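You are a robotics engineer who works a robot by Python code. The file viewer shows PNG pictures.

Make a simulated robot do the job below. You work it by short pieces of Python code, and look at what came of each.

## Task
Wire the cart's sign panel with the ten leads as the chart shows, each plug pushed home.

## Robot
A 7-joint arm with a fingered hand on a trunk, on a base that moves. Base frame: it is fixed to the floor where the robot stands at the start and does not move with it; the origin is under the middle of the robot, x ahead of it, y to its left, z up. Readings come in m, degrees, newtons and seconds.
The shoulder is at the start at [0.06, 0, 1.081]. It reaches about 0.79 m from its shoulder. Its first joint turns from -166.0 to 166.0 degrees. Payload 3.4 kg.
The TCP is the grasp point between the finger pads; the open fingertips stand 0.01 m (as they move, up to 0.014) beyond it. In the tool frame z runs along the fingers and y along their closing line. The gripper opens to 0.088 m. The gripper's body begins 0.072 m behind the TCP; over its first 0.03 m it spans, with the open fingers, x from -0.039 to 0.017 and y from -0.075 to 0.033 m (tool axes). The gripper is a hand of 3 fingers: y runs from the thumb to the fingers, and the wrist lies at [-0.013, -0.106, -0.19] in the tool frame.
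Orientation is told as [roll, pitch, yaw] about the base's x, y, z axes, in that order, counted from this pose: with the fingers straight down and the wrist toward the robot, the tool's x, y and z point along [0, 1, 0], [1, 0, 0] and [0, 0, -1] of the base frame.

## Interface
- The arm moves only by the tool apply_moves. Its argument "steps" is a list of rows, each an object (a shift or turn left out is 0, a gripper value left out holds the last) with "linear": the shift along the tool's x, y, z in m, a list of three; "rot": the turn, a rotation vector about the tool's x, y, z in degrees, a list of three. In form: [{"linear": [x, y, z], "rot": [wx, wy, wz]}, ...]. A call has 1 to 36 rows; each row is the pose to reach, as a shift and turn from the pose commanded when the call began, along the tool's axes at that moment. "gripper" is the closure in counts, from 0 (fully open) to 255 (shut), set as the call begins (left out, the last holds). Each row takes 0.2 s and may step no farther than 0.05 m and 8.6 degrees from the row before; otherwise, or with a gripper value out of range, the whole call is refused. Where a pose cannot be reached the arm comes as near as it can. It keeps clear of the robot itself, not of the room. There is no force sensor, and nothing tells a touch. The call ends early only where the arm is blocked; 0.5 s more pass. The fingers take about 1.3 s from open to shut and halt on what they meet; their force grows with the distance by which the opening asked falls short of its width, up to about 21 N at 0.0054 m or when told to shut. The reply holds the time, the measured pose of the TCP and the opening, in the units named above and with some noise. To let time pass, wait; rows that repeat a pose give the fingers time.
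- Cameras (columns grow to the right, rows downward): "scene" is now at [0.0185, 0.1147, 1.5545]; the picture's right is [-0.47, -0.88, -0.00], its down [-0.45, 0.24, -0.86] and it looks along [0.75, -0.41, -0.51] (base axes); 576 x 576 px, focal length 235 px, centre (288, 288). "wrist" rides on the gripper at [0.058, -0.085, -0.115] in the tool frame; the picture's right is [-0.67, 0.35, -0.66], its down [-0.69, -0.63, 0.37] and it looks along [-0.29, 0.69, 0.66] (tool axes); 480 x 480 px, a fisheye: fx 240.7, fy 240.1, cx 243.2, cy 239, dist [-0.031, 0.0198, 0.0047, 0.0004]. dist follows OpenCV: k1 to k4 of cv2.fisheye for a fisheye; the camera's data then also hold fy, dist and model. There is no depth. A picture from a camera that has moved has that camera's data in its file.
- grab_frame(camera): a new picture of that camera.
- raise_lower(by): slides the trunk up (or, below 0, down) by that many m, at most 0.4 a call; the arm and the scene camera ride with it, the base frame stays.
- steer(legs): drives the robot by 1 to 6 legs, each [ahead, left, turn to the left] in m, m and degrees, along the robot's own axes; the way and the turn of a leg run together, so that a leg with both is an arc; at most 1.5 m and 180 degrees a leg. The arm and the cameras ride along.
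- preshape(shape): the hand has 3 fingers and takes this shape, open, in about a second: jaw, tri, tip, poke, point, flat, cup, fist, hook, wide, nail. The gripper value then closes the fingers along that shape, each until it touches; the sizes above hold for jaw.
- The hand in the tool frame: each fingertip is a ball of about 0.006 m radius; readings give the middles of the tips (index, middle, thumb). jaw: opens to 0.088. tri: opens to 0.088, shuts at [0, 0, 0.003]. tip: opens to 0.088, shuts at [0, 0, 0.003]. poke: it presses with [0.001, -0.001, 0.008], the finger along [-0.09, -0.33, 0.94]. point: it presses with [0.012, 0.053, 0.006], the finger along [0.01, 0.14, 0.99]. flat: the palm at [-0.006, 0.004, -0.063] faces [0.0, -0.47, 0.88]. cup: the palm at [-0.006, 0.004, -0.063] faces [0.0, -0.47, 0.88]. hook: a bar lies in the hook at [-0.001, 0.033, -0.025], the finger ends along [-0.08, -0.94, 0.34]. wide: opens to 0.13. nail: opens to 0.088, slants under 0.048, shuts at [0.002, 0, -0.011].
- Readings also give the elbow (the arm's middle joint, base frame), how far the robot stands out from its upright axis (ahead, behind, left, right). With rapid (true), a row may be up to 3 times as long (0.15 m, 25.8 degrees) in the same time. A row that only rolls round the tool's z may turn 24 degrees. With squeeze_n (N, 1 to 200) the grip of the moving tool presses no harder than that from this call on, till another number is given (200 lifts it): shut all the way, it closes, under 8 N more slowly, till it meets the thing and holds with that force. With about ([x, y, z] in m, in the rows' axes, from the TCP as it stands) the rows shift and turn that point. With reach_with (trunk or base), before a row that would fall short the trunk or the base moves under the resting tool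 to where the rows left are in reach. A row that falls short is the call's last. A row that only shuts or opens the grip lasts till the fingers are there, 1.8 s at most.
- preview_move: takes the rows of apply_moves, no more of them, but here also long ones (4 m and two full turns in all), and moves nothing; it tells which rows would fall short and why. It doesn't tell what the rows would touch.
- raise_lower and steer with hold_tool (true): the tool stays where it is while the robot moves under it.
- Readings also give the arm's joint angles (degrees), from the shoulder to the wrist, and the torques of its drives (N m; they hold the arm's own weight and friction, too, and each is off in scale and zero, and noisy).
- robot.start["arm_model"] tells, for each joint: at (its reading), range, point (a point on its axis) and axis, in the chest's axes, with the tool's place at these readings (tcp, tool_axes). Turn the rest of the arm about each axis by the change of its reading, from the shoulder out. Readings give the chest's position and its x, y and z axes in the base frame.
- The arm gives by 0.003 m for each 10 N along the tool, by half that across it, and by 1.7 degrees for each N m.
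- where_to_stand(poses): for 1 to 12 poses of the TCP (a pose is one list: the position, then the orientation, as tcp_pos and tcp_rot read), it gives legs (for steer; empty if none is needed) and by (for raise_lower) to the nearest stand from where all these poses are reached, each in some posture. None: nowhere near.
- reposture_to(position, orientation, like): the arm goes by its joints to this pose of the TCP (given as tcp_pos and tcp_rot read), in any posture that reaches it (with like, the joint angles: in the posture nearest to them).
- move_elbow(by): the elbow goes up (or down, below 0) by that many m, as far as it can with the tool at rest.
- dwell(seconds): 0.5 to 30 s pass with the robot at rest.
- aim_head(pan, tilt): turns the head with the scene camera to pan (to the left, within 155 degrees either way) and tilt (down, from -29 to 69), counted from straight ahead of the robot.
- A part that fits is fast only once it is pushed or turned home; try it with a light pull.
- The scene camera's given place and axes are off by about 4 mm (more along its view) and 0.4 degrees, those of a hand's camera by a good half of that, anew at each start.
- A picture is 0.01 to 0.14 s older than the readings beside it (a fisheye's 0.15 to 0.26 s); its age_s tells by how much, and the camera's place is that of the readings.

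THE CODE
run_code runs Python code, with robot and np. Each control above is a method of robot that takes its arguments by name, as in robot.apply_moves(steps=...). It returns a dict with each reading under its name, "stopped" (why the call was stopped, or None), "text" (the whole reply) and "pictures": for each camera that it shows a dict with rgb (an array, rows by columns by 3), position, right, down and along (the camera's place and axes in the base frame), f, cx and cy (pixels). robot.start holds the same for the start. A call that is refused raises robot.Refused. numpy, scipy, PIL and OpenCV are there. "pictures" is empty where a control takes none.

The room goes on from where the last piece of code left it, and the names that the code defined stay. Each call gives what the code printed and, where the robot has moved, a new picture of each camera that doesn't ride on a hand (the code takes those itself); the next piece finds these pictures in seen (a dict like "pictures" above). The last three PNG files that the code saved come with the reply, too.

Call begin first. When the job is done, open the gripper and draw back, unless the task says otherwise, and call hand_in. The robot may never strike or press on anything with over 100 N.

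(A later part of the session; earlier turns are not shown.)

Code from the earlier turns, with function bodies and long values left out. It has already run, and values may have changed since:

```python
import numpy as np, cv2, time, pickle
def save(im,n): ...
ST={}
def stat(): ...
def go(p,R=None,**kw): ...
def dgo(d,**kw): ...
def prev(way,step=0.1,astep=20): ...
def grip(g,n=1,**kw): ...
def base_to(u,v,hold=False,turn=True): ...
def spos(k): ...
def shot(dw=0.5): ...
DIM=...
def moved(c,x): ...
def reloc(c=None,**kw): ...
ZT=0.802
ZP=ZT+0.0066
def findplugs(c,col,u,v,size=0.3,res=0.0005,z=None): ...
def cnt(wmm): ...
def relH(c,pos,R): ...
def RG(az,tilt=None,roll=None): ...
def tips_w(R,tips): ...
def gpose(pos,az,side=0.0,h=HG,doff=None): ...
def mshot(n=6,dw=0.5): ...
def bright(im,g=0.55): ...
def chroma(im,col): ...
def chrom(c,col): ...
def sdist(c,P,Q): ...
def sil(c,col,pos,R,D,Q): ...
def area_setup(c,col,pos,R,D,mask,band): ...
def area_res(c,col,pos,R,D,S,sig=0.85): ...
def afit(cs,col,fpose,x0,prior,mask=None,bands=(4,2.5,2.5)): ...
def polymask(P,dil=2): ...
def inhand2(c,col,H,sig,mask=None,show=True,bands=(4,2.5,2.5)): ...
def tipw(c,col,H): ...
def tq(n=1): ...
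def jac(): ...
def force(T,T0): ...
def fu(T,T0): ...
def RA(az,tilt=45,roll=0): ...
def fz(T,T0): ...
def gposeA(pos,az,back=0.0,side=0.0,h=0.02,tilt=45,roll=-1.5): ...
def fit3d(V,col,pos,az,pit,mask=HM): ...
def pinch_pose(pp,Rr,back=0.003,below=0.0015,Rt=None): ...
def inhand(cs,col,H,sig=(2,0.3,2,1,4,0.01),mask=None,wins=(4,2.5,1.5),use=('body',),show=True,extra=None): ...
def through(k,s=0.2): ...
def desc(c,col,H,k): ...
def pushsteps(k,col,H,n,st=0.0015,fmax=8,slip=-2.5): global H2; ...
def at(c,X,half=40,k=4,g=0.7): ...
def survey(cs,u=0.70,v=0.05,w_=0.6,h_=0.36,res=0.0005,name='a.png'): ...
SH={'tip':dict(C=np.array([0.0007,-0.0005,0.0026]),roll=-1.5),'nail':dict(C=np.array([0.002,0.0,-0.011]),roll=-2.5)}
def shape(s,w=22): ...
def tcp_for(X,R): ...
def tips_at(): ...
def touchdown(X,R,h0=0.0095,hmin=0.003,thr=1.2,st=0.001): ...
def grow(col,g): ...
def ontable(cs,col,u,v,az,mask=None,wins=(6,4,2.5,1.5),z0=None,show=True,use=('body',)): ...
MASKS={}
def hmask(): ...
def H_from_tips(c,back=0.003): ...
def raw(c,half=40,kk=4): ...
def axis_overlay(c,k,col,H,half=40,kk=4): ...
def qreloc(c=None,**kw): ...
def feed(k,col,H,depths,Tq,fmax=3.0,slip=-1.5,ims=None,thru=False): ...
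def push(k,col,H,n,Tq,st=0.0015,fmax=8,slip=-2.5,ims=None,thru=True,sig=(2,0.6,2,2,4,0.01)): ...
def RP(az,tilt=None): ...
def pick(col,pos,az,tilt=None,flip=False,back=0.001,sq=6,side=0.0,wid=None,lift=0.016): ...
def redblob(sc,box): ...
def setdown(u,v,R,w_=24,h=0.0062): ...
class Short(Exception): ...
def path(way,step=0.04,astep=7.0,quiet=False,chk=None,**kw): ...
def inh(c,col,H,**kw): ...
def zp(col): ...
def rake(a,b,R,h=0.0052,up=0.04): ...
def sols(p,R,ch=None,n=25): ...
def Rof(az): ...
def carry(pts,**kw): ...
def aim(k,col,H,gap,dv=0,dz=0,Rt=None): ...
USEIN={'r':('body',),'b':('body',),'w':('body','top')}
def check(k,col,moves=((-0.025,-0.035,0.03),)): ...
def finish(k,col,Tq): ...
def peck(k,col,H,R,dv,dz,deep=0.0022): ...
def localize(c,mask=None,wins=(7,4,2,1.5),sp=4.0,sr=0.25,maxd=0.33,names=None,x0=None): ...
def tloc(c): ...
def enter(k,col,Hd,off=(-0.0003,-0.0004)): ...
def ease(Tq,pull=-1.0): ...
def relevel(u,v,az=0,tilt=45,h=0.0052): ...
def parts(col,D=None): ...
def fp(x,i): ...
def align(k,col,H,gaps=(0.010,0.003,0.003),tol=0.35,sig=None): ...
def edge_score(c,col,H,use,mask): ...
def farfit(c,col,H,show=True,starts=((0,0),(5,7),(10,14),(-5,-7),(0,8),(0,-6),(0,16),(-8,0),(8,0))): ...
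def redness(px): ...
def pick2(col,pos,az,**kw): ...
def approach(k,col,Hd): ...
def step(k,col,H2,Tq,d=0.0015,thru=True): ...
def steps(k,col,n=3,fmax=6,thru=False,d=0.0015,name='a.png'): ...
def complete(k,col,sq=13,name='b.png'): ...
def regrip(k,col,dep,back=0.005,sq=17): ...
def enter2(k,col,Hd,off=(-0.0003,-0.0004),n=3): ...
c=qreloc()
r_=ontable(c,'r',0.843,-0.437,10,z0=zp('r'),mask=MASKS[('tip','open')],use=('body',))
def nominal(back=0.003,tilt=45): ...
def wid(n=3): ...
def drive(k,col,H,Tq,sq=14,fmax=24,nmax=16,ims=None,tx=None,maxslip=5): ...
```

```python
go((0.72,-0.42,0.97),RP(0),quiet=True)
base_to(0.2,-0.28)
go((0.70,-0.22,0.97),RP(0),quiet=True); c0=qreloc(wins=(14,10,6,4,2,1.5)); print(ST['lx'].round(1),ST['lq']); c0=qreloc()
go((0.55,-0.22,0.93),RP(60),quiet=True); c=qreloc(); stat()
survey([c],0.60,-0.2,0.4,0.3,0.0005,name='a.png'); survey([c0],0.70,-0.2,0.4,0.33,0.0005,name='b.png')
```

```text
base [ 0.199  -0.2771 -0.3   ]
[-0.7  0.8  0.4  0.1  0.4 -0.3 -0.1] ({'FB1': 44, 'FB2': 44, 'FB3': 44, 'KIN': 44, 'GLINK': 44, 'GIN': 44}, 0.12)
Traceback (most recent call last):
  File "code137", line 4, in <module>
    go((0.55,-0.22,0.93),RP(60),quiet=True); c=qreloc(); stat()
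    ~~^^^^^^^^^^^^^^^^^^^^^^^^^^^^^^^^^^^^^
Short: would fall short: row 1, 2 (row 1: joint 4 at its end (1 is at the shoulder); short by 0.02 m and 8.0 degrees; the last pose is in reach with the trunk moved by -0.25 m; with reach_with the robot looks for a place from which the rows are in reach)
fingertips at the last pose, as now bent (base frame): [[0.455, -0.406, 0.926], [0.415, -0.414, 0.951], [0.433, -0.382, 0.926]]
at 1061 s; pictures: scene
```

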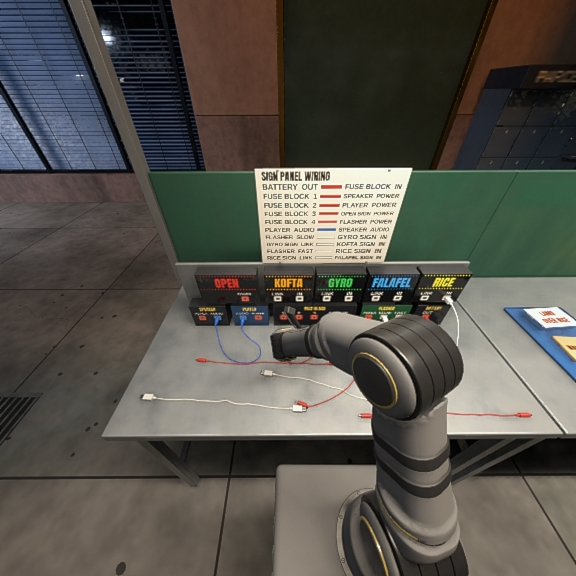

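```python
go((0.64,-0.16,0.96),RP(0),quiet=True); c=qreloc(); stat()
survey([c],0.62,-0.2,0.4,0.3,0.0005,name='a.png'); survey([c0],0.70,-0.25,0.4,0.33,0.0005,name='b.png')
```

```text
t 1062.5 p [ 0.641  -0.1621  0.9588] err mm [ 0.1795 -1.6055 -0.7077] aerr [-0.4 -0.4  0.2] w 0.0222 q [-23.8, 20.1, 21.3, 125.0, 106.6, -69.9, 19.2]
at 1062 s; pictures: scene, a.png, b.png
```

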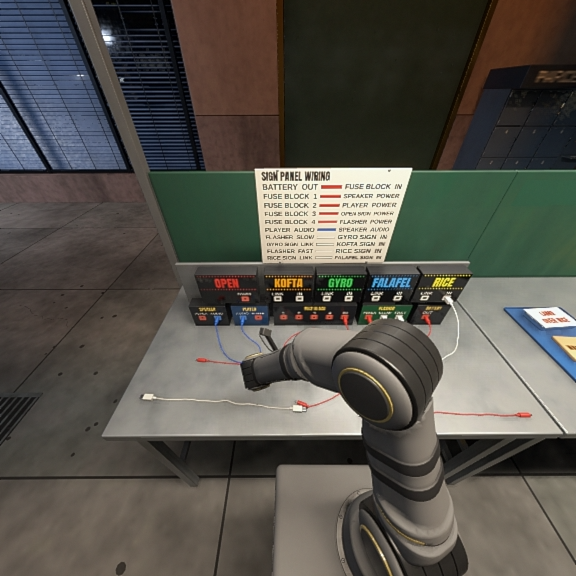

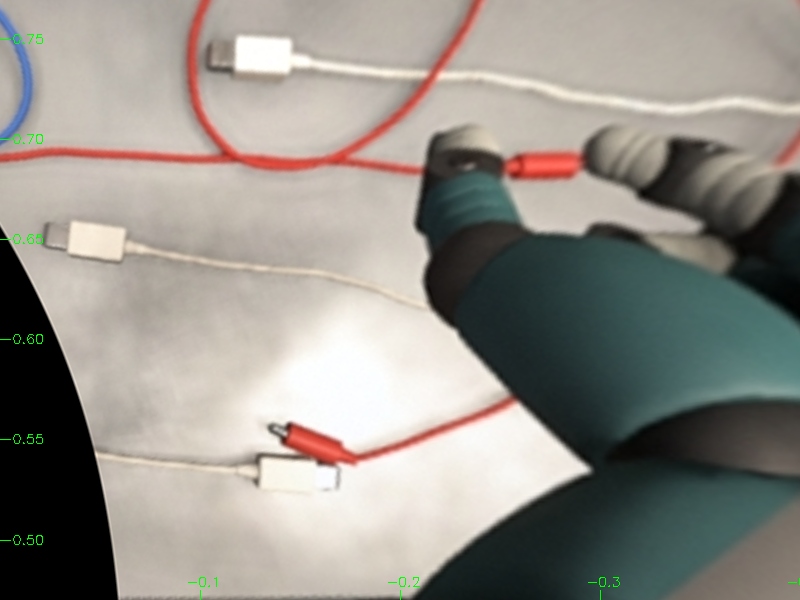

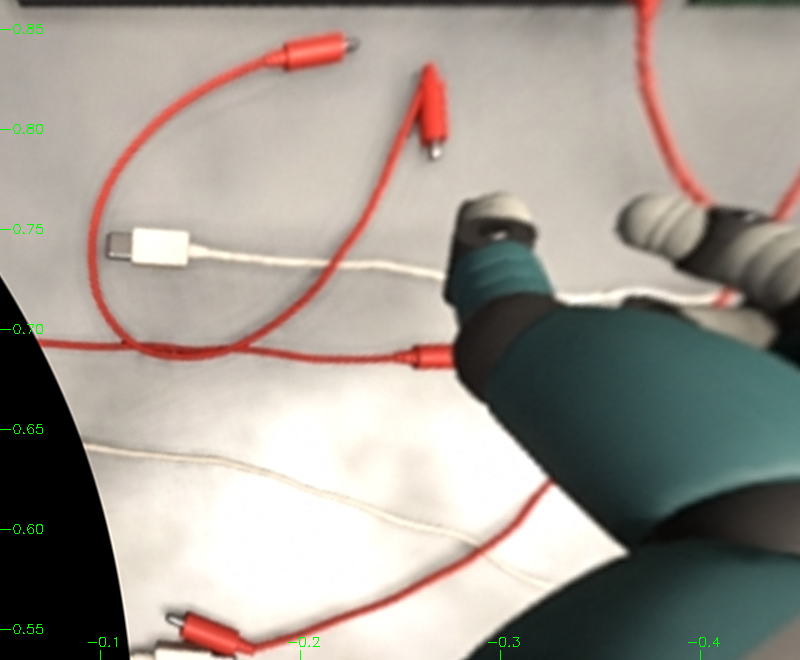

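```python
pw,aw=ontable(c,'w',0.533,-0.142,-92,z0=zp('w'),mask=MASKS[('tip','open')])
grip(255,squeeze_n=6)
R=RP(0,12); T_=lambda u,v,z:tcp_for((u,v,z),R)
u0,v0=pw[0]-0.001,pw[1]+0.002
go(T_(u0,v0,ZT+0.05),R,quiet=True); stat()
go(T_(u0,v0,ZT+0.022),R,quiet=True,step=0.01); Tq=tq(2)
for h in (0.019,0.0175,0.0165,0.0155,0.0145):
    go(T_(u0,v0,ZT+h),R,quiet=True); F=fz(tq(),Tq); print(h,round(F,1))
    if abs(F)>2.0: break
go(T_(u0-0.028,v0+0.03,ZT+h),R,quiet=True,step=0.008)
go(T_(u0-0.028,v0+0.03,ZT+0.06),R,quiet=True,step=0.02)
go((0.62,-0.16,0.94),RP(0),quiet=True); c=qreloc()
survey([c],0.58,-0.17,0.3,0.2,0.0005,name='a.png')
```

```text
plug [ 0.5338 -0.1435  0.8078] az -93.7 g -0.57 (90, 0.15)
t 1066.0 p [ 0.5315 -0.1451  0.8526] err mm [-0.167  -3.0844 -1.8099] aerr [-0.1 -0.9  0.5] w 0.0001 q [-22.0, 30.7, 28.1, 124.8, 127.9, -67.3, 1.3]
0.019 5.2
at 1074 s; pictures: scene, a.png
```

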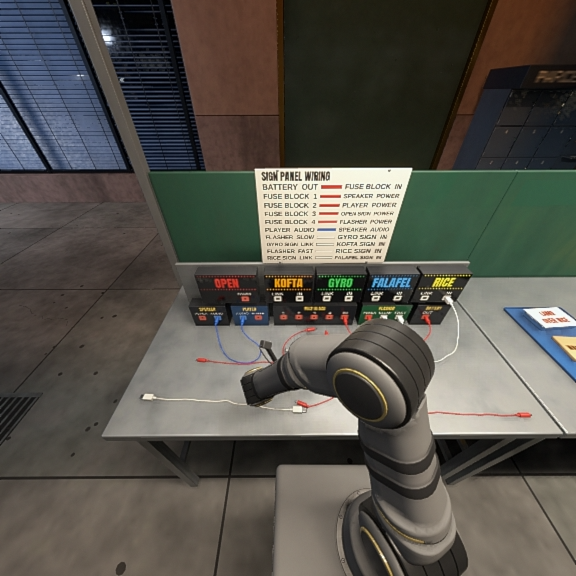

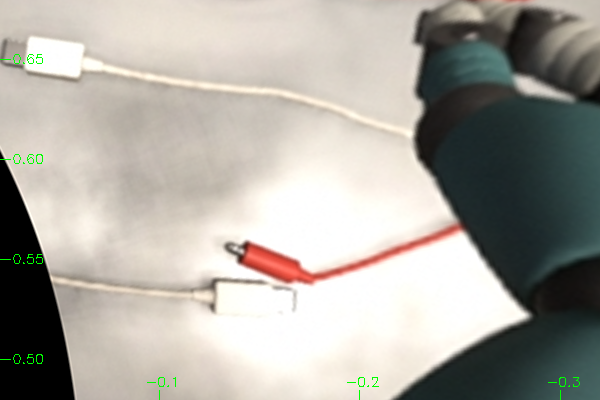

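```python
pw,aw=ontable(c,'w',0.531,-0.141,-92,z0=zp('w'),mask=MASKS[('tip','shut')])
grip(cnt(15))
R=RP(-92,30); T_=lambda u,v,z:tcp_for((u,v,z),R)
u0,v0=pw[0]+0.0005,pw[1]+0.0215
go(T_(u0,v0,ZT+0.06),R,quiet=True); stat()
go(T_(u0,v0,ZT+0.022),R,quiet=True,step=0.015); c=shot(); pw,aw=ontable(c,'w',pw[0],pw[1],aw,z0=zp('w'),mask=MASKS[('tip','open')])
save(np.hstack([at(c,pw,half=60,k=3),raw(c,60,3)]),'a.png'); print(c['r']['fingertips'])
```

```text
plug [ 0.531  -0.1406  0.8078] az -92.6 g 0.10 (90, 0.17)
t 1080.3 p [ 0.5305 -0.1201  0.8621] err mm [-0.5457 -2.8828 -1.8141] aerr [-0.1 -0.4  0.5] w 0.0118 q [-11.3, 55.4, 32.6, 85.6, 161.9, -94.0, 61.2]
plug [ 0.5308 -0.14    0.8078] az -93.4 g 0.17 (157, 0.16)
[[-0.0001, 0.0126, 0.0045], [-0.0068, -0.0027, -0.04], [0.0003, -0.0136, 0.0035]]
at 1082 s; pictures: scene, a.png
```

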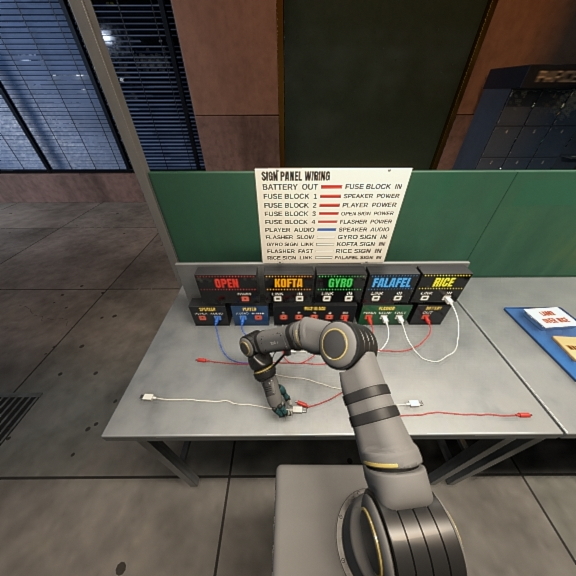

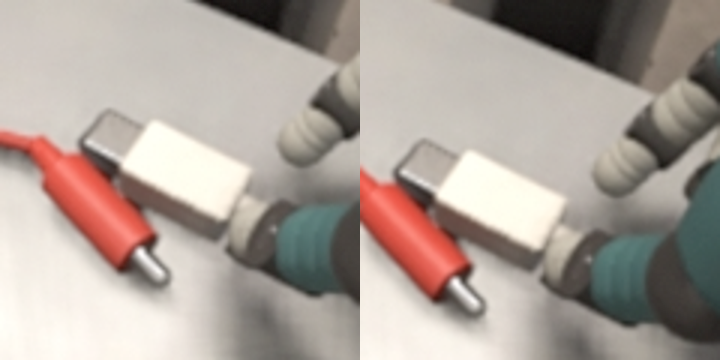

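```python
u0,v0=pw[0]+0.0012,pw[1]+0.0205
go(T_(u0,v0,ZT+0.012),R,quiet=True,step=0.008); go(T_(u0,v0,ZT+0.0055),R,quiet=True,step=0.005)
grip(255,squeeze_n=5); print(ST['r']['gripper_width'])
go(T_(u0,v0,ZT+0.008),R,quiet=True)
go(T_(u0-0.022,v0+0.03,ZT+0.008),R,quiet=True,step=0.008); go(T_(u0-0.022,v0+0.03,ZT+0.0065),R,quiet=True)
grip(cnt(15)); go(T_(u0-0.022,v0+0.03,ZT+0.07),R,quiet=True,step=0.02); grip(cnt(21)); c=shot(); stat()
survey([c],0.56,-0.15,0.3,0.2,0.0005,name='a.png')
```

```text
0.0
t 1091.9 p [ 0.5078 -0.0905  0.8708] err mm [-1.8709 -2.8775 -3.1141] aerr [-0.1 -0.3  0.5] w 0.0179 q [-4.3, 63.2, 50.9, 85.9, 152.5, -97.5, 75.0]
at 1092 s; pictures: scene, a.png
```

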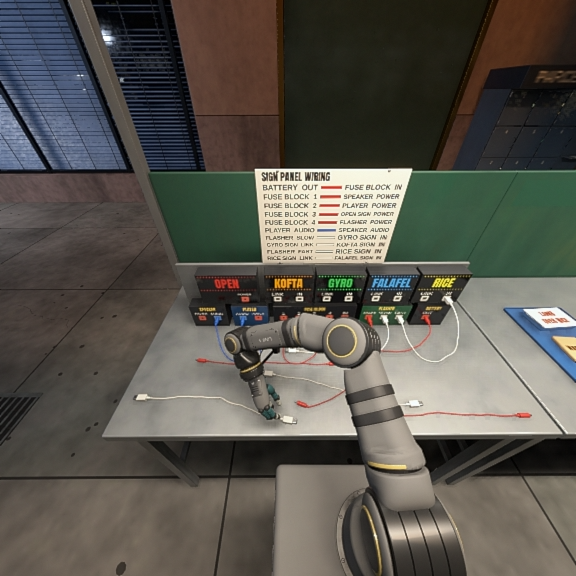

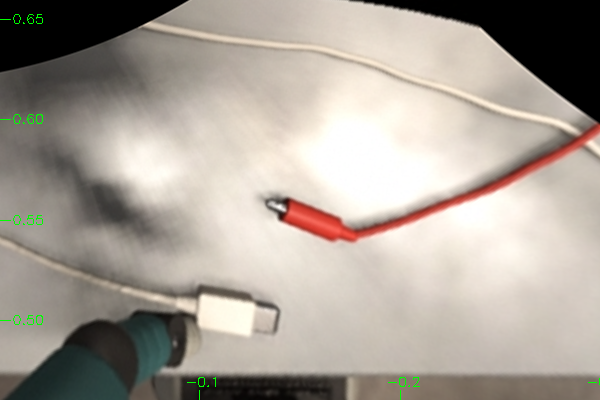

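```python
go((0.64,-0.16,0.95),RP(-20),quiet=True); go((0.68,-0.2,0.95),RP(0),quiet=True)
base_to(0.2,-0.47)
go((0.70,-0.25,0.95),RP(0),quiet=True); c=qreloc(wins=(14,10,6,4,2,1.5)); print(ST['lx'].round(1),ST['lq'][1]); c=qreloc(); stat()
R=RP(68)
way=[(tcp_for((0.60,-0.16,0.90),RP(40)),RP(40)),(tcp_for((0.55,-0.156,0.86),R),R),(tcp_for((0.55,-0.156,ZP),R),R),(tcp_for((0.60,-0.19,0.85),RP(40)),RP(40)),(tcp_for((0.78,-0.278,0.85),RP(0)),RP(0)),(tcp_for((0.855,-0.278,0.85),RP(0)),RP(0))]
print(prev(way))
```

```text
base [ 0.1983 -0.4698 -0.4   ]
[ 0.3  1.1  0.3 -0.2  0.5 -0.5 -0.1] 0.12
t 1100.0 p [ 0.6999 -0.2499  0.9497] err mm [-0.5695 -1.0524 -0.8798] aerr [-0.1 -0.5  0.5] w 0.0179 q [-17.1, 47.8, 41.8, 92.8, 95.9, -90.9, 12.5]
would fall short: row 6 (row 6: the arm would meet the robot's body; short by 0.008 m and 0.0 degrees; another posture of the arm reaches the last pose; with reach_with the robot looks for a place from which the rows are in reach)
fingertips at the last pose, as now bent (base frame): [[0.706, -0.567, 0.85], [0.679, -0.537, 0.875], [0.717, -0.536, 0.85]]
at 1100 s; pictures: scene
```

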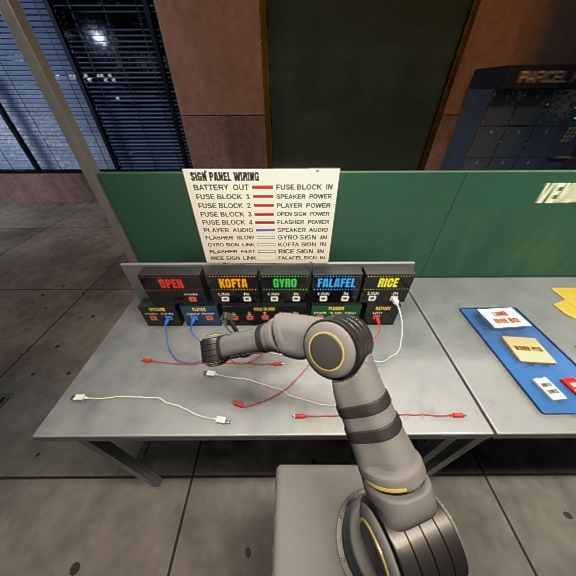

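```python
path(way[:2],quiet=True); stat(); print([k for k in ST['r'].keys()], ST['r'].get('elbow'))
Hd=pick2('r',np.array([0.550,-0.156,ZP]),68,tilt=45,back=0.003,sq=7); stat()
```

```text
t 1102.6 p [ 0.55   -0.1607  0.8623] err mm [ 0.4892 -2.3401  0.9439] aerr [ 0.1 -0.5  0.7] w 0.0179 q [-15.8, 40.6, 39.9, 138.3, 39.4, -63.8, 28.7]
['stopped', 'text', 't', 'tcp_pos', 'tcp_rot', 'gripper_width', 'shape', 'fingertips', 'joint angles', 'joint torques', 'elbow', "joints allow a turn about the tool's z of", 'trunk travel left (down, up)', 'robot x, y, heading', 'stands out', 'chest position', 'chest axes', 'head pan, tilt', 'pictures'] [0.274, -0.5251, 1.2568]
weak localisation None none
plug [ 0.5494 -0.1545  0.8086] az 68.4 g -0.06 (44, 0.1)
Traceback (most recent call last):
  File "code143", line 2, in <module>
    Hd=pick2('r',np.array([0.550,-0.156,ZP]),68,tilt=45,back=0.003,sq=7); stat()
  File "code104", line 18, in pick2
    H=pick(col,pos,az,**kw)
Short: t: 1104.9
tcp_pos: [0.4604, -0.3407, 0.8216]
tcp_rot: [45.3, -1.8, -41.1]
gripper_width: 0.0179
shape: tip
fingertips: [[-0.0002, 0.016, 0.0042], [-0.0065, -0.0024, -0.0377], [-0.0003, -0.0172, 0.0024]]
joint angles: [-17.8, 50.8, 35.9, 135.2, 33.2, -69.6, 30.8]
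joint torques: [-0.43, -8.66, 2.38, -1.23, -0.39, -0.63, 0.01]
elbow: [0.3041, -0.5188, 1.2197]
out of reach, approached as far as the arm can: row 2 (row 2: the arm would meet the robot's body; short by 0.007 m and 0.0 degrees)
joints allow a turn about the tool's z of: [280.0, 0.0]
trunk travel left (down, up): [-0.549, 0.041]
robot x, y, heading: [0.0275, -0.5091, -20.2]
stands out: [0.377, 0.274, 0.329, 0.281]
chest position: [0.0289, -0.5097, 1.0769]
chest axes: [[0.9387, -0.3448, 0.0003], [0.3448, 0.9387, -0.001], [0.0, 0.001, 1.0]]
head pan, tilt: [0.0, 39.9]
at 1105 s; pictures: scene
```

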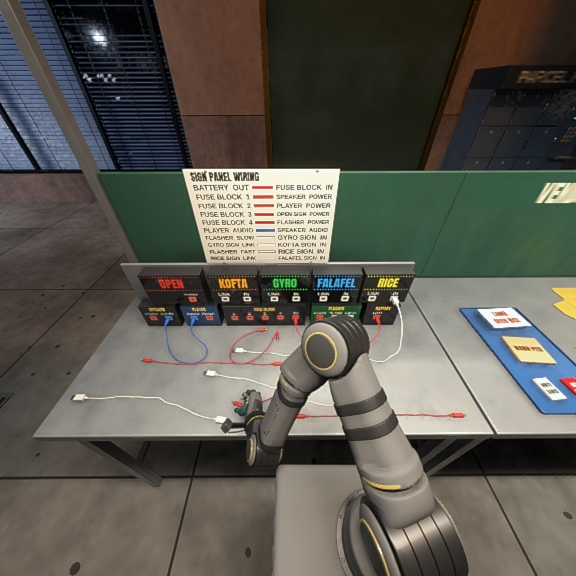

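```python
stat(); dgo([0,0,0.05],quiet=True)
base_to(0.14,-0.50); stat()
go(tcp_for((0.55,-0.16,0.87),RP(68)),RP(68),quiet=True); c=shot()
print(findplugs(c,'r',0.55,-0.156,0.1))
pr,ar=ontable(c,'r',0.550,-0.156,68,z0=zp('r'),mask=MASKS[('tip','open')])
print(prev([(tcp_for((0.55,-0.156,ZP-0.004),RP(68)),RP(68))])); save(ST['ov'],'a.png')
```

```text
t 1104.9 p [ 0.5486 -0.1646  0.8216] err mm [0. 0. 0.] aerr [0. 0. 0.] w 0.0179 q [-17.8, 50.8, 35.9, 135.2, 33.2, -69.6, 30.8]
base [ 0.1432 -0.5035 -0.1   ]
t 1107.2 p [ 0.491  -0.1951  0.8709] err mm [0. 0. 0.] aerr [0. 0. 0.] w 0.0179 q [-13.9, 38.2, 42.1, 139.7, 40.7, -62.8, 28.0]
[(np.float64(0.5491), np.float64(-0.1588), np.float64(65.2), 464)]
plug [ 0.5487 -0.1581  0.8086] az 68.5 g 0.05 (47, 0.06)
every row is in reach
fingertips at the last pose, as now bent (base frame): [[0.477, -0.343, 0.803], [0.439, -0.357, 0.828], [0.452, -0.322, 0.803]]
at 1109 s; pictures: scene, a.png
```

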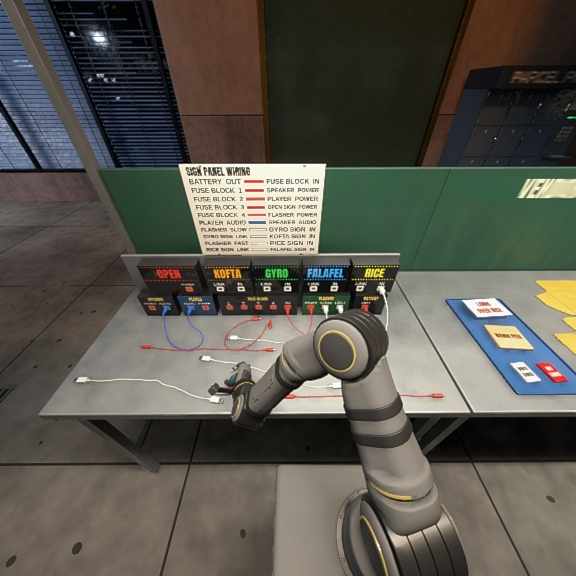

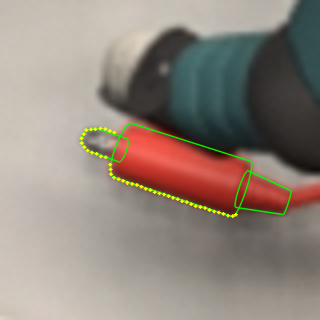

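```python
Hd=pick2('r',pr,ar,tilt=45,back=0.003,sq=7); stat()
```

```text
weak localisation None none
plug [ 0.5496 -0.1589  0.8086] az 68.8 g -0.06 (51, 0.1)
plug [ 0.5497 -0.1585  0.8086] az 68.5 g -0.02 (70, 0.14)
down F 4.2 held w 0.0074 0.0067 [[0.0006, 0.0093, 0.0038], [0.0014, -0.011, 0.0029]]
far [-0.8 -0.   0.2] [(7442, 1.1, -2.9), (7329, 0.8, -3.6), (7316, 0.5, -4.0), (7264, 0.5, -4.1)] (67, 0.11)
t 1116.4 p [ 0.5482 -0.1635  0.8227] err mm [-0.015   0.1833 -0.3561] aerr [-0.1  0.1  0.1] w 0.0067 q [-17.4, 52.2, 34.3, 122.5, 34.3, -59.0, 24.2]
at 1116 s; pictures: scene, a.png
```

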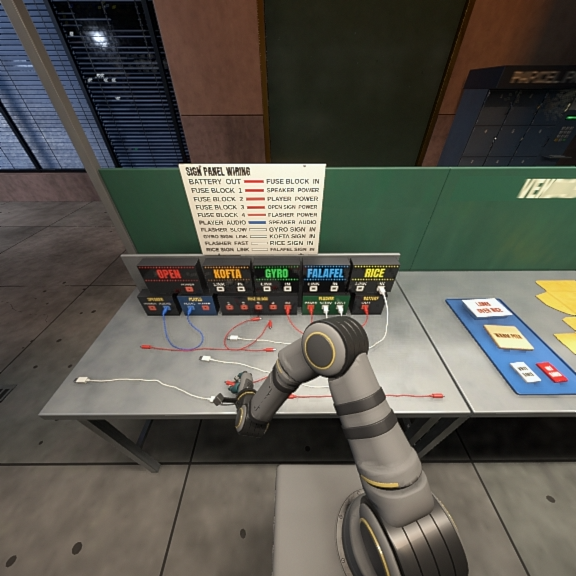

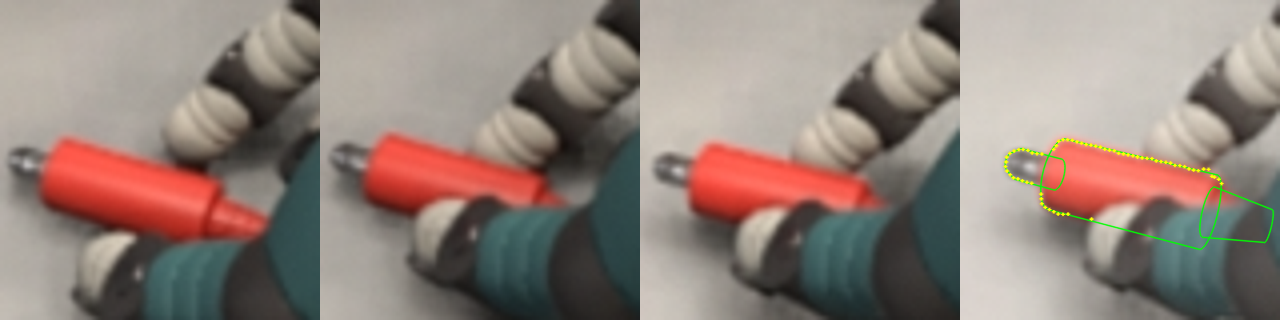

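```python
carry([((0.57,-0.17,0.85),58),((0.62,-0.20,0.865),32),((0.68,-0.235,0.87),8)],quiet=True); stat()
base_to(0.2,-0.33,hold=True); stat()
carry([((0.73,-0.26,0.865),0)],quiet=True)
c=qreloc(wins=(14,10,6,4,2,1.5)); print(ST['lx'].round(1),ST['lq'][1]); save(c['rgb'],'a.png')
```

```text
t 1119.7 p [ 0.677  -0.2347  0.8696] err mm [-0.7131  1.0468 -1.7561] aerr [-0.2  0.2  0.1] w 0.0078 q [-23.5, 63.3, 36.9, 79.9, 85.5, -84.2, 10.7]
base [ 0.1996 -0.328  -0.2   ]
t 1124.0 p [ 0.6755 -0.235   0.8725] err mm [0. 0. 0.] aerr [0. 0. 0.] w 0.0078 q [-1.5, 40.9, 34.7, 124.8, 76.8, -71.9, 29.8]
[ 0.5  0.7 -0.6  0.3  0.6 -0.6 -0.1] 0.12
at 1126 s; pictures: scene, a.png
```

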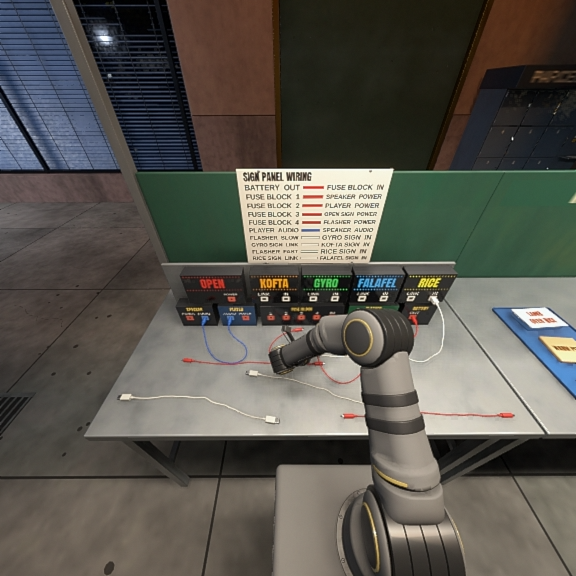

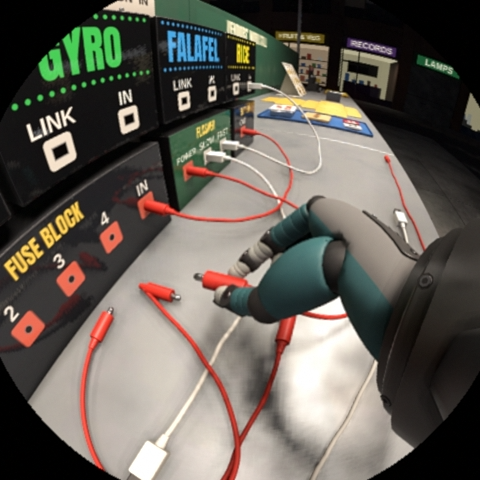

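```python
carry([((0.69,-0.225,0.86),25),((0.66,-0.198,0.845),60),((0.655,-0.195,0.835),70)],quiet=True); stat()
setdown(0.655,-0.195,RP(70),w_=21)
go((0.70,-0.20,0.93),RP(20),quiet=True); c=qreloc(); 
go((0.76,-0.25,0.90),RP(0),quiet=True); c2=qreloc()
survey([c],0.70,-0.23,0.36,0.30,0.0005,name='a.png'); survey([c2],0.78,-0.22,0.24,0.16,0.0003,name='b.png')
```

```text
t 1129.3 p [ 0.6552 -0.1989  0.8354] err mm [ 0.5768 -1.5617 -0.9561] aerr [-0.  -0.6  0.8] w 0.0079 q [16.9, 40.4, 22.1, 137.6, -14.5, -48.7, 42.4]
at 1139 s; pictures: scene, a.png, b.png
```

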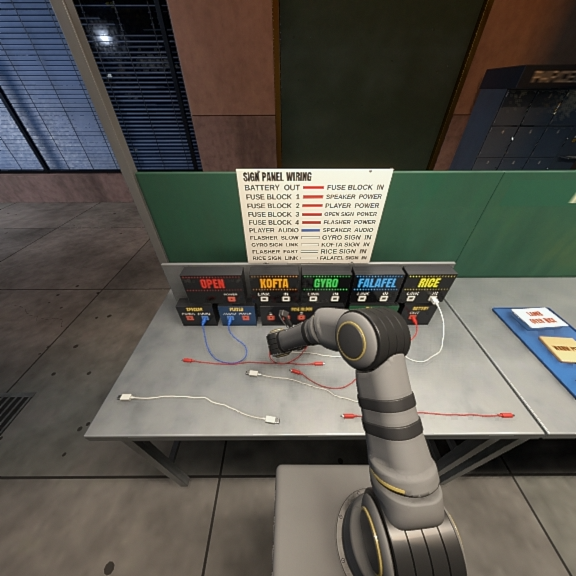

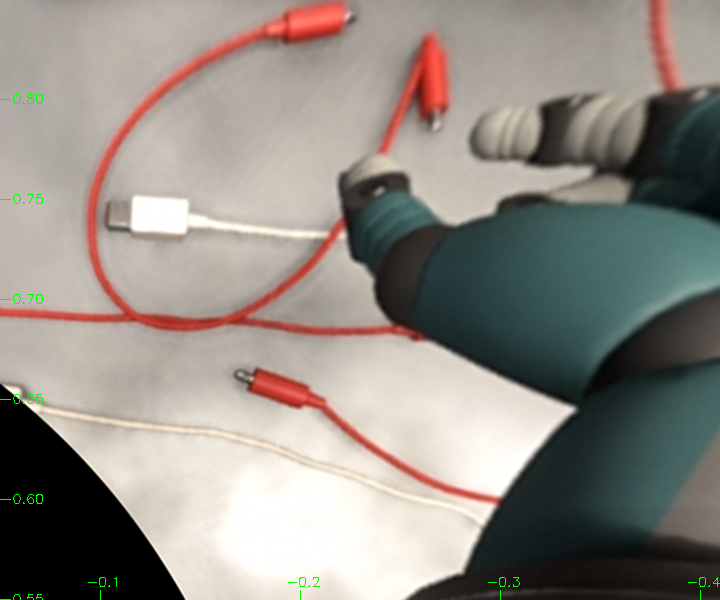

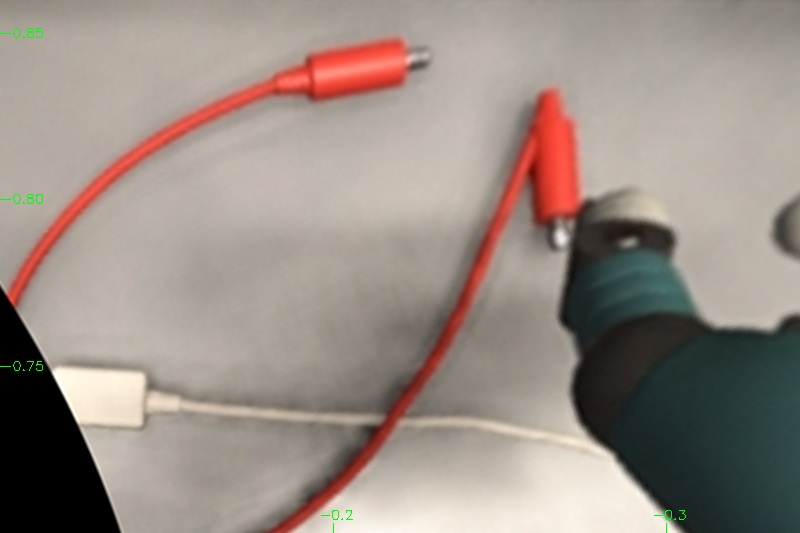

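```python
pr,ar=ontable(c2,'r',0.809,-0.2665,-177,z0=zp('r'),mask=MASKS[('tip','open')])
grip(cnt(15)); R=RP(0,40); th=np.array(ST['r']['fingertips'][2]); print(th)
Tt=lambda u,v,h: np.array([u,v,ZT+h])-R@th
go(Tt(0.789,-0.2565,0.03),R,quiet=True); c=qreloc()
go(Tt(0.789,-0.2565,0.016),R,quiet=True,step=0.008); go(Tt(0.789,-0.2565,0.006),R,quiet=True,step=0.005); c1=shot()
path([(Tt(0.790,-0.270,0.006),R),(Tt(0.796,-0.284,0.006),R)],step=0.005,quiet=True); c2=shot()
go(Tt(0.795,-0.281,0.04),R,quiet=True,step=0.01)
go((0.765,-0.27,0.89),RP(10),quiet=True); c=qreloc()
survey([c],0.80,-0.25,0.2,0.13,0.0003,name='b.png'); save(np.hstack([raw(c1,60,3),raw(c2,60,3)]),'a.png')
```

```text
plug [ 0.8078 -0.266   0.8086] az -175.8 g 0.02 (41, 0.12)
[ 0.0003 -0.0127  0.0023]
at 1149 s; pictures: scene, b.png, a.png
```

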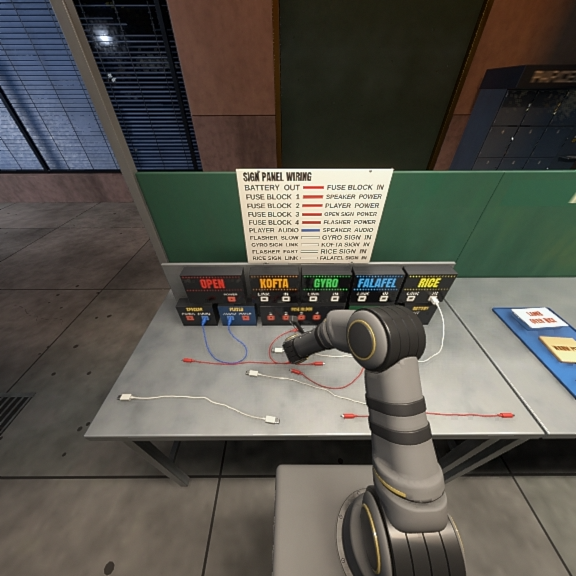

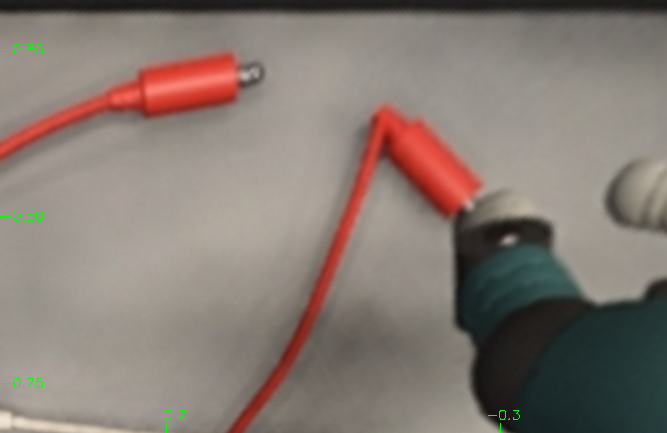

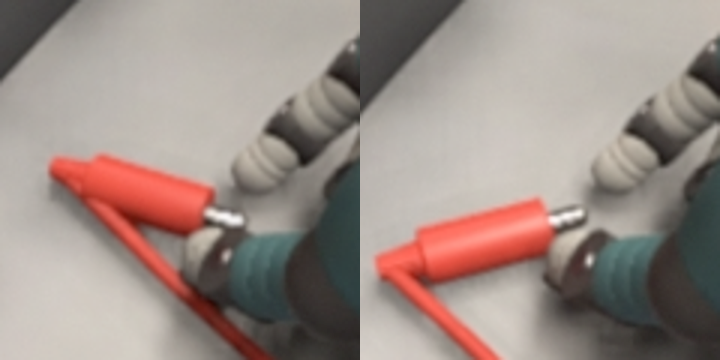

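```python
pr,ar=ontable(c,'r',0.8135,-0.281,-138,z0=zp('r'),mask=MASKS[('tip','open')],use=('body',))
H=pick('r',pr,ar,tilt=40,flip=True,back=-0.001,sq=7,wid=20); print(H is not None); stat()
save(ST['pim'],'a.png')
def carryT(pts,tilt,**kw):
    way=[(tcp_for(p_,RP(a_,tilt)),RP(a_,tilt)) for p_,a_ in pts]; path(way,step=0.025,astep=5,quiet=True,**kw)
    if ST['r']['gripper_width']<0.002: raise Exception('LOST the plug')
carryT([((0.80,-0.275,0.84),35),((0.72,-0.25,0.86),10),((0.64,-0.17,0.87),-30)],40); stat()
c=shot(); save(c['rgb'],'b.png')
```

```text
plug [ 0.818  -0.2759  0.8086] az -136.4 g -0.01 (37, 0.07)
plug [ 0.82   -0.2744  0.8086] az -115.0 g -0.02 (25, 0.48)
plug [ 0.8179 -0.2741  0.8086] az -119.0 g -0.03 (25, 0.39)
down F 5.2 held w 0.0057 0.0065 [[0.0013, 0.0086, 0.0039], [0.0011, -0.0115, 0.0036]]
True
t 1159.4 p [ 0.8175 -0.2772  0.8235] err mm [ 0.792  -0.0679  0.2457] aerr [ 0.1 -0.6  0.9] w 0.0065 q [25.1, 55.3, 27.3, 101.5, -6.0, -23.1, 29.0]
t 1164.4 p [ 0.6361 -0.1699  0.8697] err mm [-1.7137 -0.5612 -1.8543] aerr [-0.2 -0.6  0.6] w 0.0073 q [-22.2, 55.3, 30.9, 89.9, 117.8, -93.8, 31.3]
at 1165 s; pictures: scene, a.png, b.png
```

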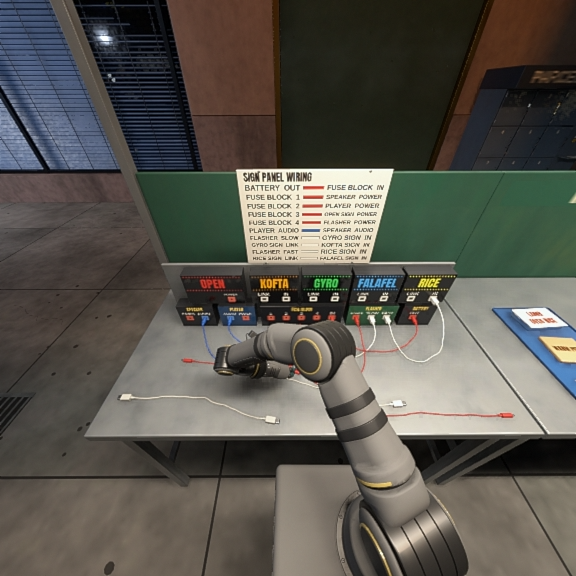

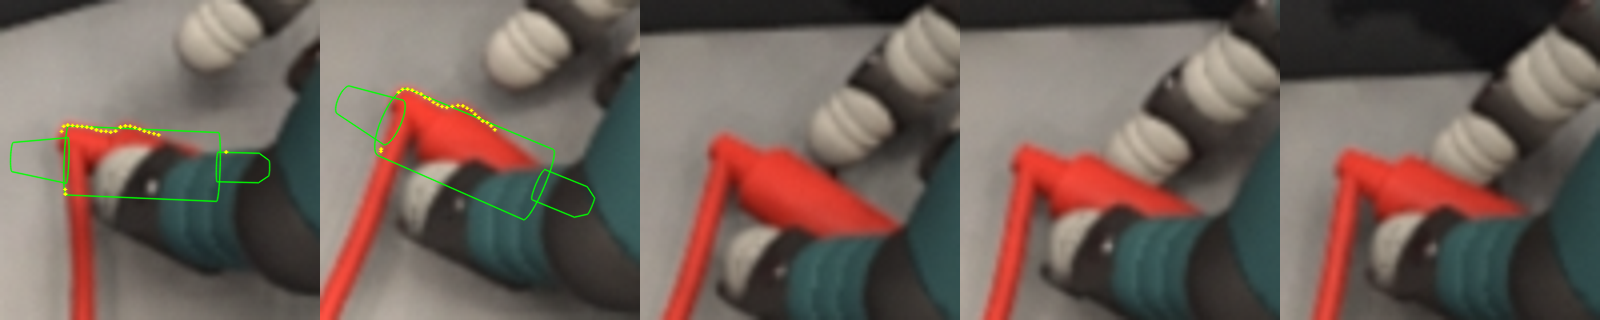

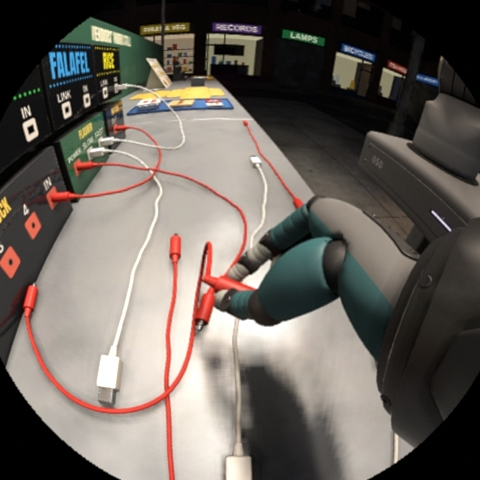

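```python
carryT([((0.63,-0.06,0.87),-45)],40)
base_to(0.2,-0.02,hold=True); stat()
carryT([((0.625,0.08,0.865),-70),((0.63,0.20,0.85),-85)],40); stat()
c=shot(); save(c['rgb'],'b.png')
```

```text
base [ 0.1983 -0.0221 -0.1   ]
t 1173.2 p [ 0.6245 -0.0629  0.8715] err mm [0. 0. 0.] aerr [0. 0. 0.] w 0.0071 q [-6.7, 39.6, 15.4, 112.5, 120.7, -75.0, 30.2]
Traceback (most recent call last):
  File "code150", line 3, in <module>
    carryT([((0.625,0.08,0.865),-70),((0.63,0.20,0.85),-85)],40); stat()
    ~~~~~~^^^^^^^^^^^^^^^^^^^^^^^^^^^^^^^^^^^^^^^^^^^^^^^^^^^^^^
  File "code149", line 5, in carryT
    way=[(tcp_for(p_,RP(a_,tilt)),RP(a_,tilt)) for p_,a_ in pts]; path(way,step=0.025,astep=5,quiet=True,**kw)
                                                                  ~~~~^^^^^^^^^^^^^^^^^^^^^^^^^^^^^^^^^^^^^^^^
Short: would fall short: row 2 (row 2: joint 5, 6 at its end (1 is at the shoulder); short by 0.051 m and 6.0 degrees; no clear posture reaches the last pose from here; it does with the base 0.1 m ahead and 0.0 to the left; it does with the tool turned by [-5.0, -22.0, 19.0] degrees about the base axes; with reach_with the robot looks for a place from which the rows are in reach)
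fingertips at the last pose, as now bent (base frame): [[0.653, -0.025, 0.849], [0.674, 0.008, 0.882], [0.673, -0.03, 0.848]]
at 1173 s; pictures: scene
```

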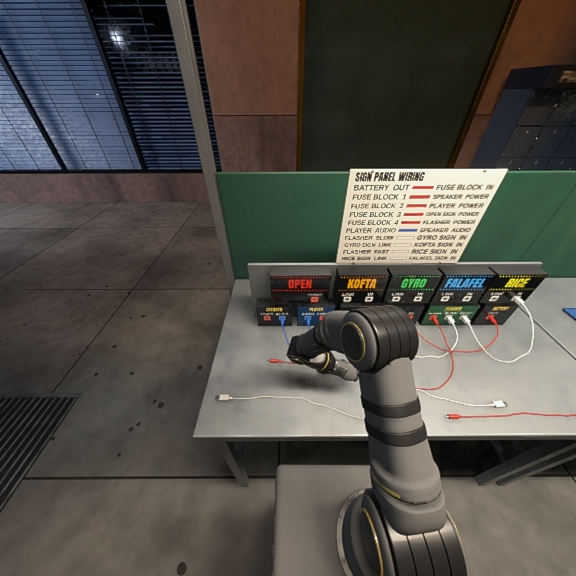

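```python
carryT([((0.625,0.02,0.865),-65)],40)
base_to(0.2,0.15); stat()
c=shot(); save(c['rgb'],'b.png')
```

```text
base [ 0.1999  0.1474 -0.5   ]
t 1176.6 p [0.6279 0.1922 0.866 ] err mm [0. 0. 0.] aerr [0. 0. 0.] w 0.007 q [-13.6, 53.9, 18.7, 86.3, 138.9, -94.0, 36.9]
at 1177 s; pictures: scene, b.png
```

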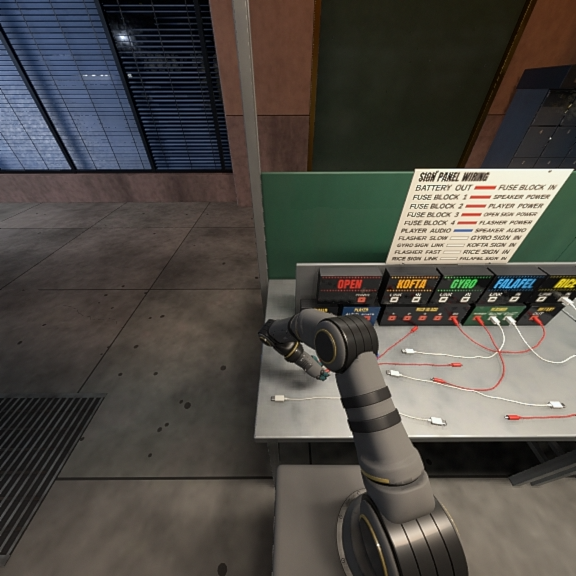

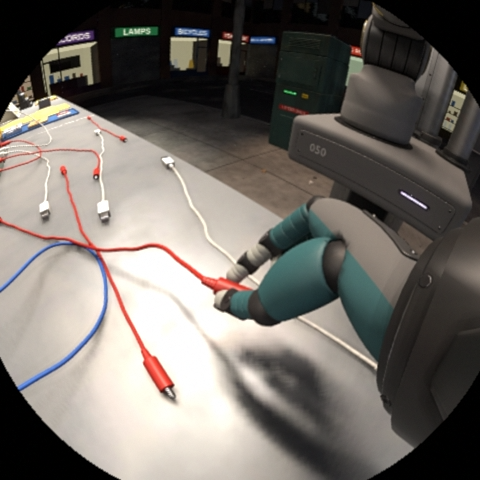

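```python
base_to(0.2,0.21); stat()
C=ST['cp']+ST['cR']@SH['tip']['C']; print(C)
carryT([((0.635,C[1],0.835),-72)],40)
setdown(0.635,C[1],RP(-72,40),w_=21)
go((0.62,0.2,0.95),RP(-20),quiet=True); go((0.68,0.15,0.96),RP(0),quiet=True)
base_to(0.2,-0.05)
go((0.70,0.0,0.96),RP(0),quiet=True); c=qreloc(wins=(14,10,6,4,2,1.5)); print(ST['lx'].round(1),ST['lq'][1]); c=qreloc(); stat()
go((0.70,-0.10,0.94),RP(0),quiet=True); c=qreloc()
survey([c],0.72,-0.12,0.36,0.30,0.0005,name='a.png')
```

```text
base [ 0.2028  0.2125 -0.4   ]
t 1178.5 p [0.6272 0.2551 0.8657] err mm [0. 0. 0.] aerr [0. 0. 0.] w 0.007 q [-13.6, 53.9, 18.7, 86.3, 138.9, -94.0, 36.9]
[0.6285 0.2533 0.8641]
base [ 0.2011 -0.052  -0.6   ]
[ 1.7  0.3 -0.3  0.2  0.3 -0.6 -0. ] 0.12
t 1192.1 p [ 0.6999 -0.0015  0.9585] err mm [-1.6819 -1.7627 -1.3465] aerr [-0.2 -0.5  0.4] w 0.0212 q [-10.1, 21.7, 20.3, 122.4, 97.1, -62.0, 13.9]
at 1194 s; pictures: scene, a.png
```

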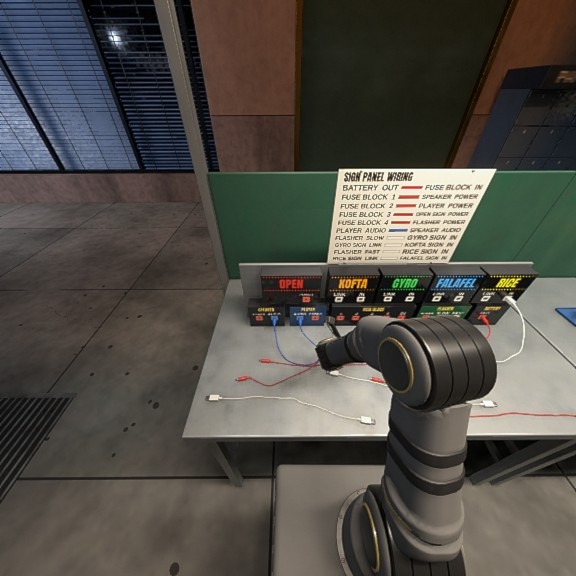

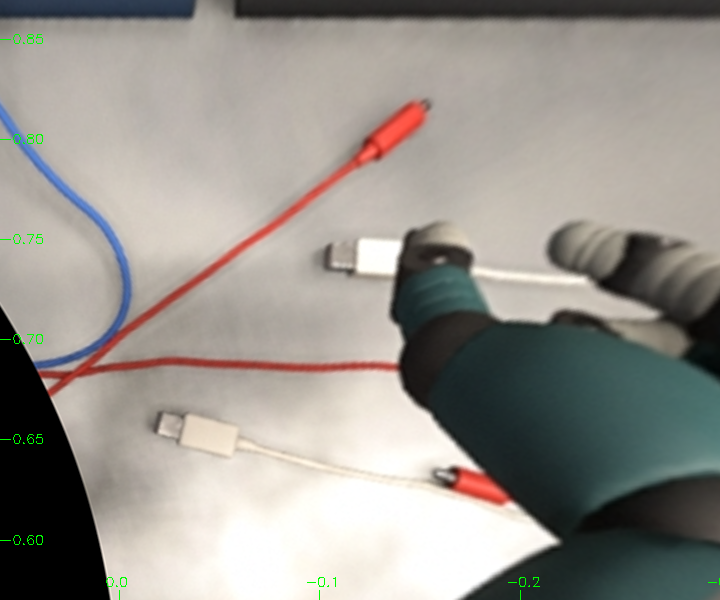

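```python
pr,ar=ontable(c,'r',0.805,-0.139,-49,z0=zp('r'),mask=MASKS[('tip','open')])
Hd=pick2('r',pr,ar,tilt=45,back=0.003,sq=7,daz=13); stat()
```

```text
plug [ 0.8041 -0.1367  0.8086] az -50.3 g -0.03 (41, 0.08)
plug [ 0.8046 -0.1372  0.8086] az -50.0 g -0.13 (37, 0.12)
plug [ 0.8043 -0.1371  0.8086] az -49.8 g -0.13 (70, 0.12)
down F 5.3 held w 0.0073 0.0046 [[0.0002, 0.0114, 0.0033], [0.0005, -0.0098, 0.0025]]
far [ 0.7 -0.  -2.1] [(8547, -4.7, -1.3), (8491, -5.2, -1.8), (7351, -10.4, -8.9), (7301, -9.2, -7.4)] (70, 0.11)
t 1201.7 p [ 0.7995 -0.1321  0.8235] err mm [-0.7319  1.7349  0.4439] aerr [-0.2 -0.5  0.5] w 0.0046 q [-4.4, 68.9, 11.2, 67.2, 107.2, -75.1, 12.3]
at 1202 s; pictures: scene, a.png
```

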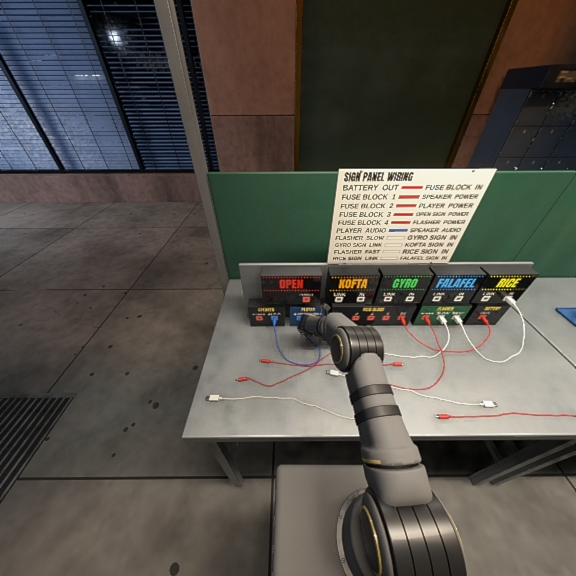

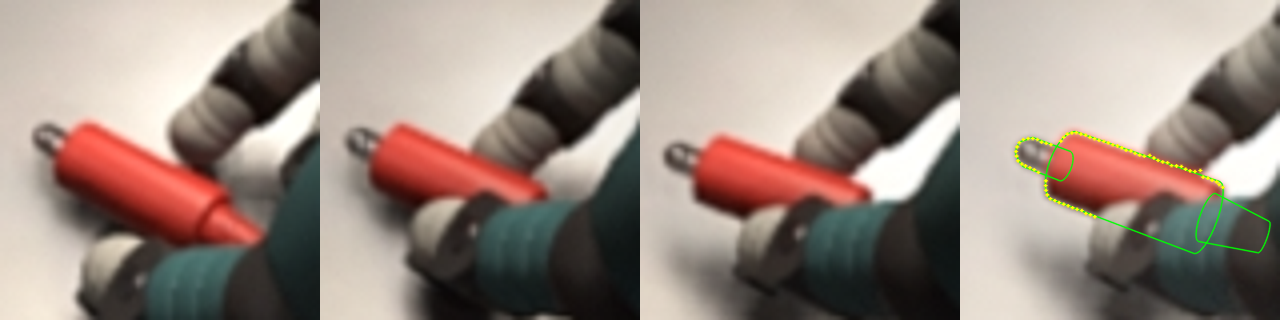

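```python
carry([((0.785,-0.105,0.822),-42)],quiet=True)
setdown(0.772,-0.085,RP(-45),w_=21)
c=qreloc(); print(findplugs(c,'r',0.775,-0.09,0.1))
pr,ar=ontable(c,'r',0.774,-0.087,-48,z0=zp('r'),mask=MASKS[('tip','open')]); save(ST['ov'],'b.png')
Hd=pick2('r',pr,ar,tilt=45,back=0.003,sq=7); stat()
```

```text
[]
plug [ 0.774  -0.087   0.8086] az -48.0 g 0.00 (2, 1.15)
plug [ 0.7622 -0.1005  0.8086] az -6.0 g 1.99 (31, 0.41)
plug [ 0.7589 -0.1015  0.8086] az -13.2 g -0.02 (26, 0.32)
down F 8.2 held w 0.0118 0.0107 [[0.0005, 0.0109, 0.0028], [0.0015, -0.0111, 0.0033]]
far [-2.  -0.   0.5] [(7891, -17.1, 0.2), (6773, -23.0, -9.4), (6288, -27.0, -15.1), (5788, -15.8, 0.7)] (71, 0.12)
t 1217.5 p [ 0.7533 -0.1018  0.8223] err mm [-0.2854 -1.0671 -0.7561] aerr [-0.3 -0.3  0.2] w 0.0107 q [-6.3, 52.1, 8.5, 103.3, 86.5, -58.7, 27.5]
at 1218 s; pictures: scene, b.png, a.png
```

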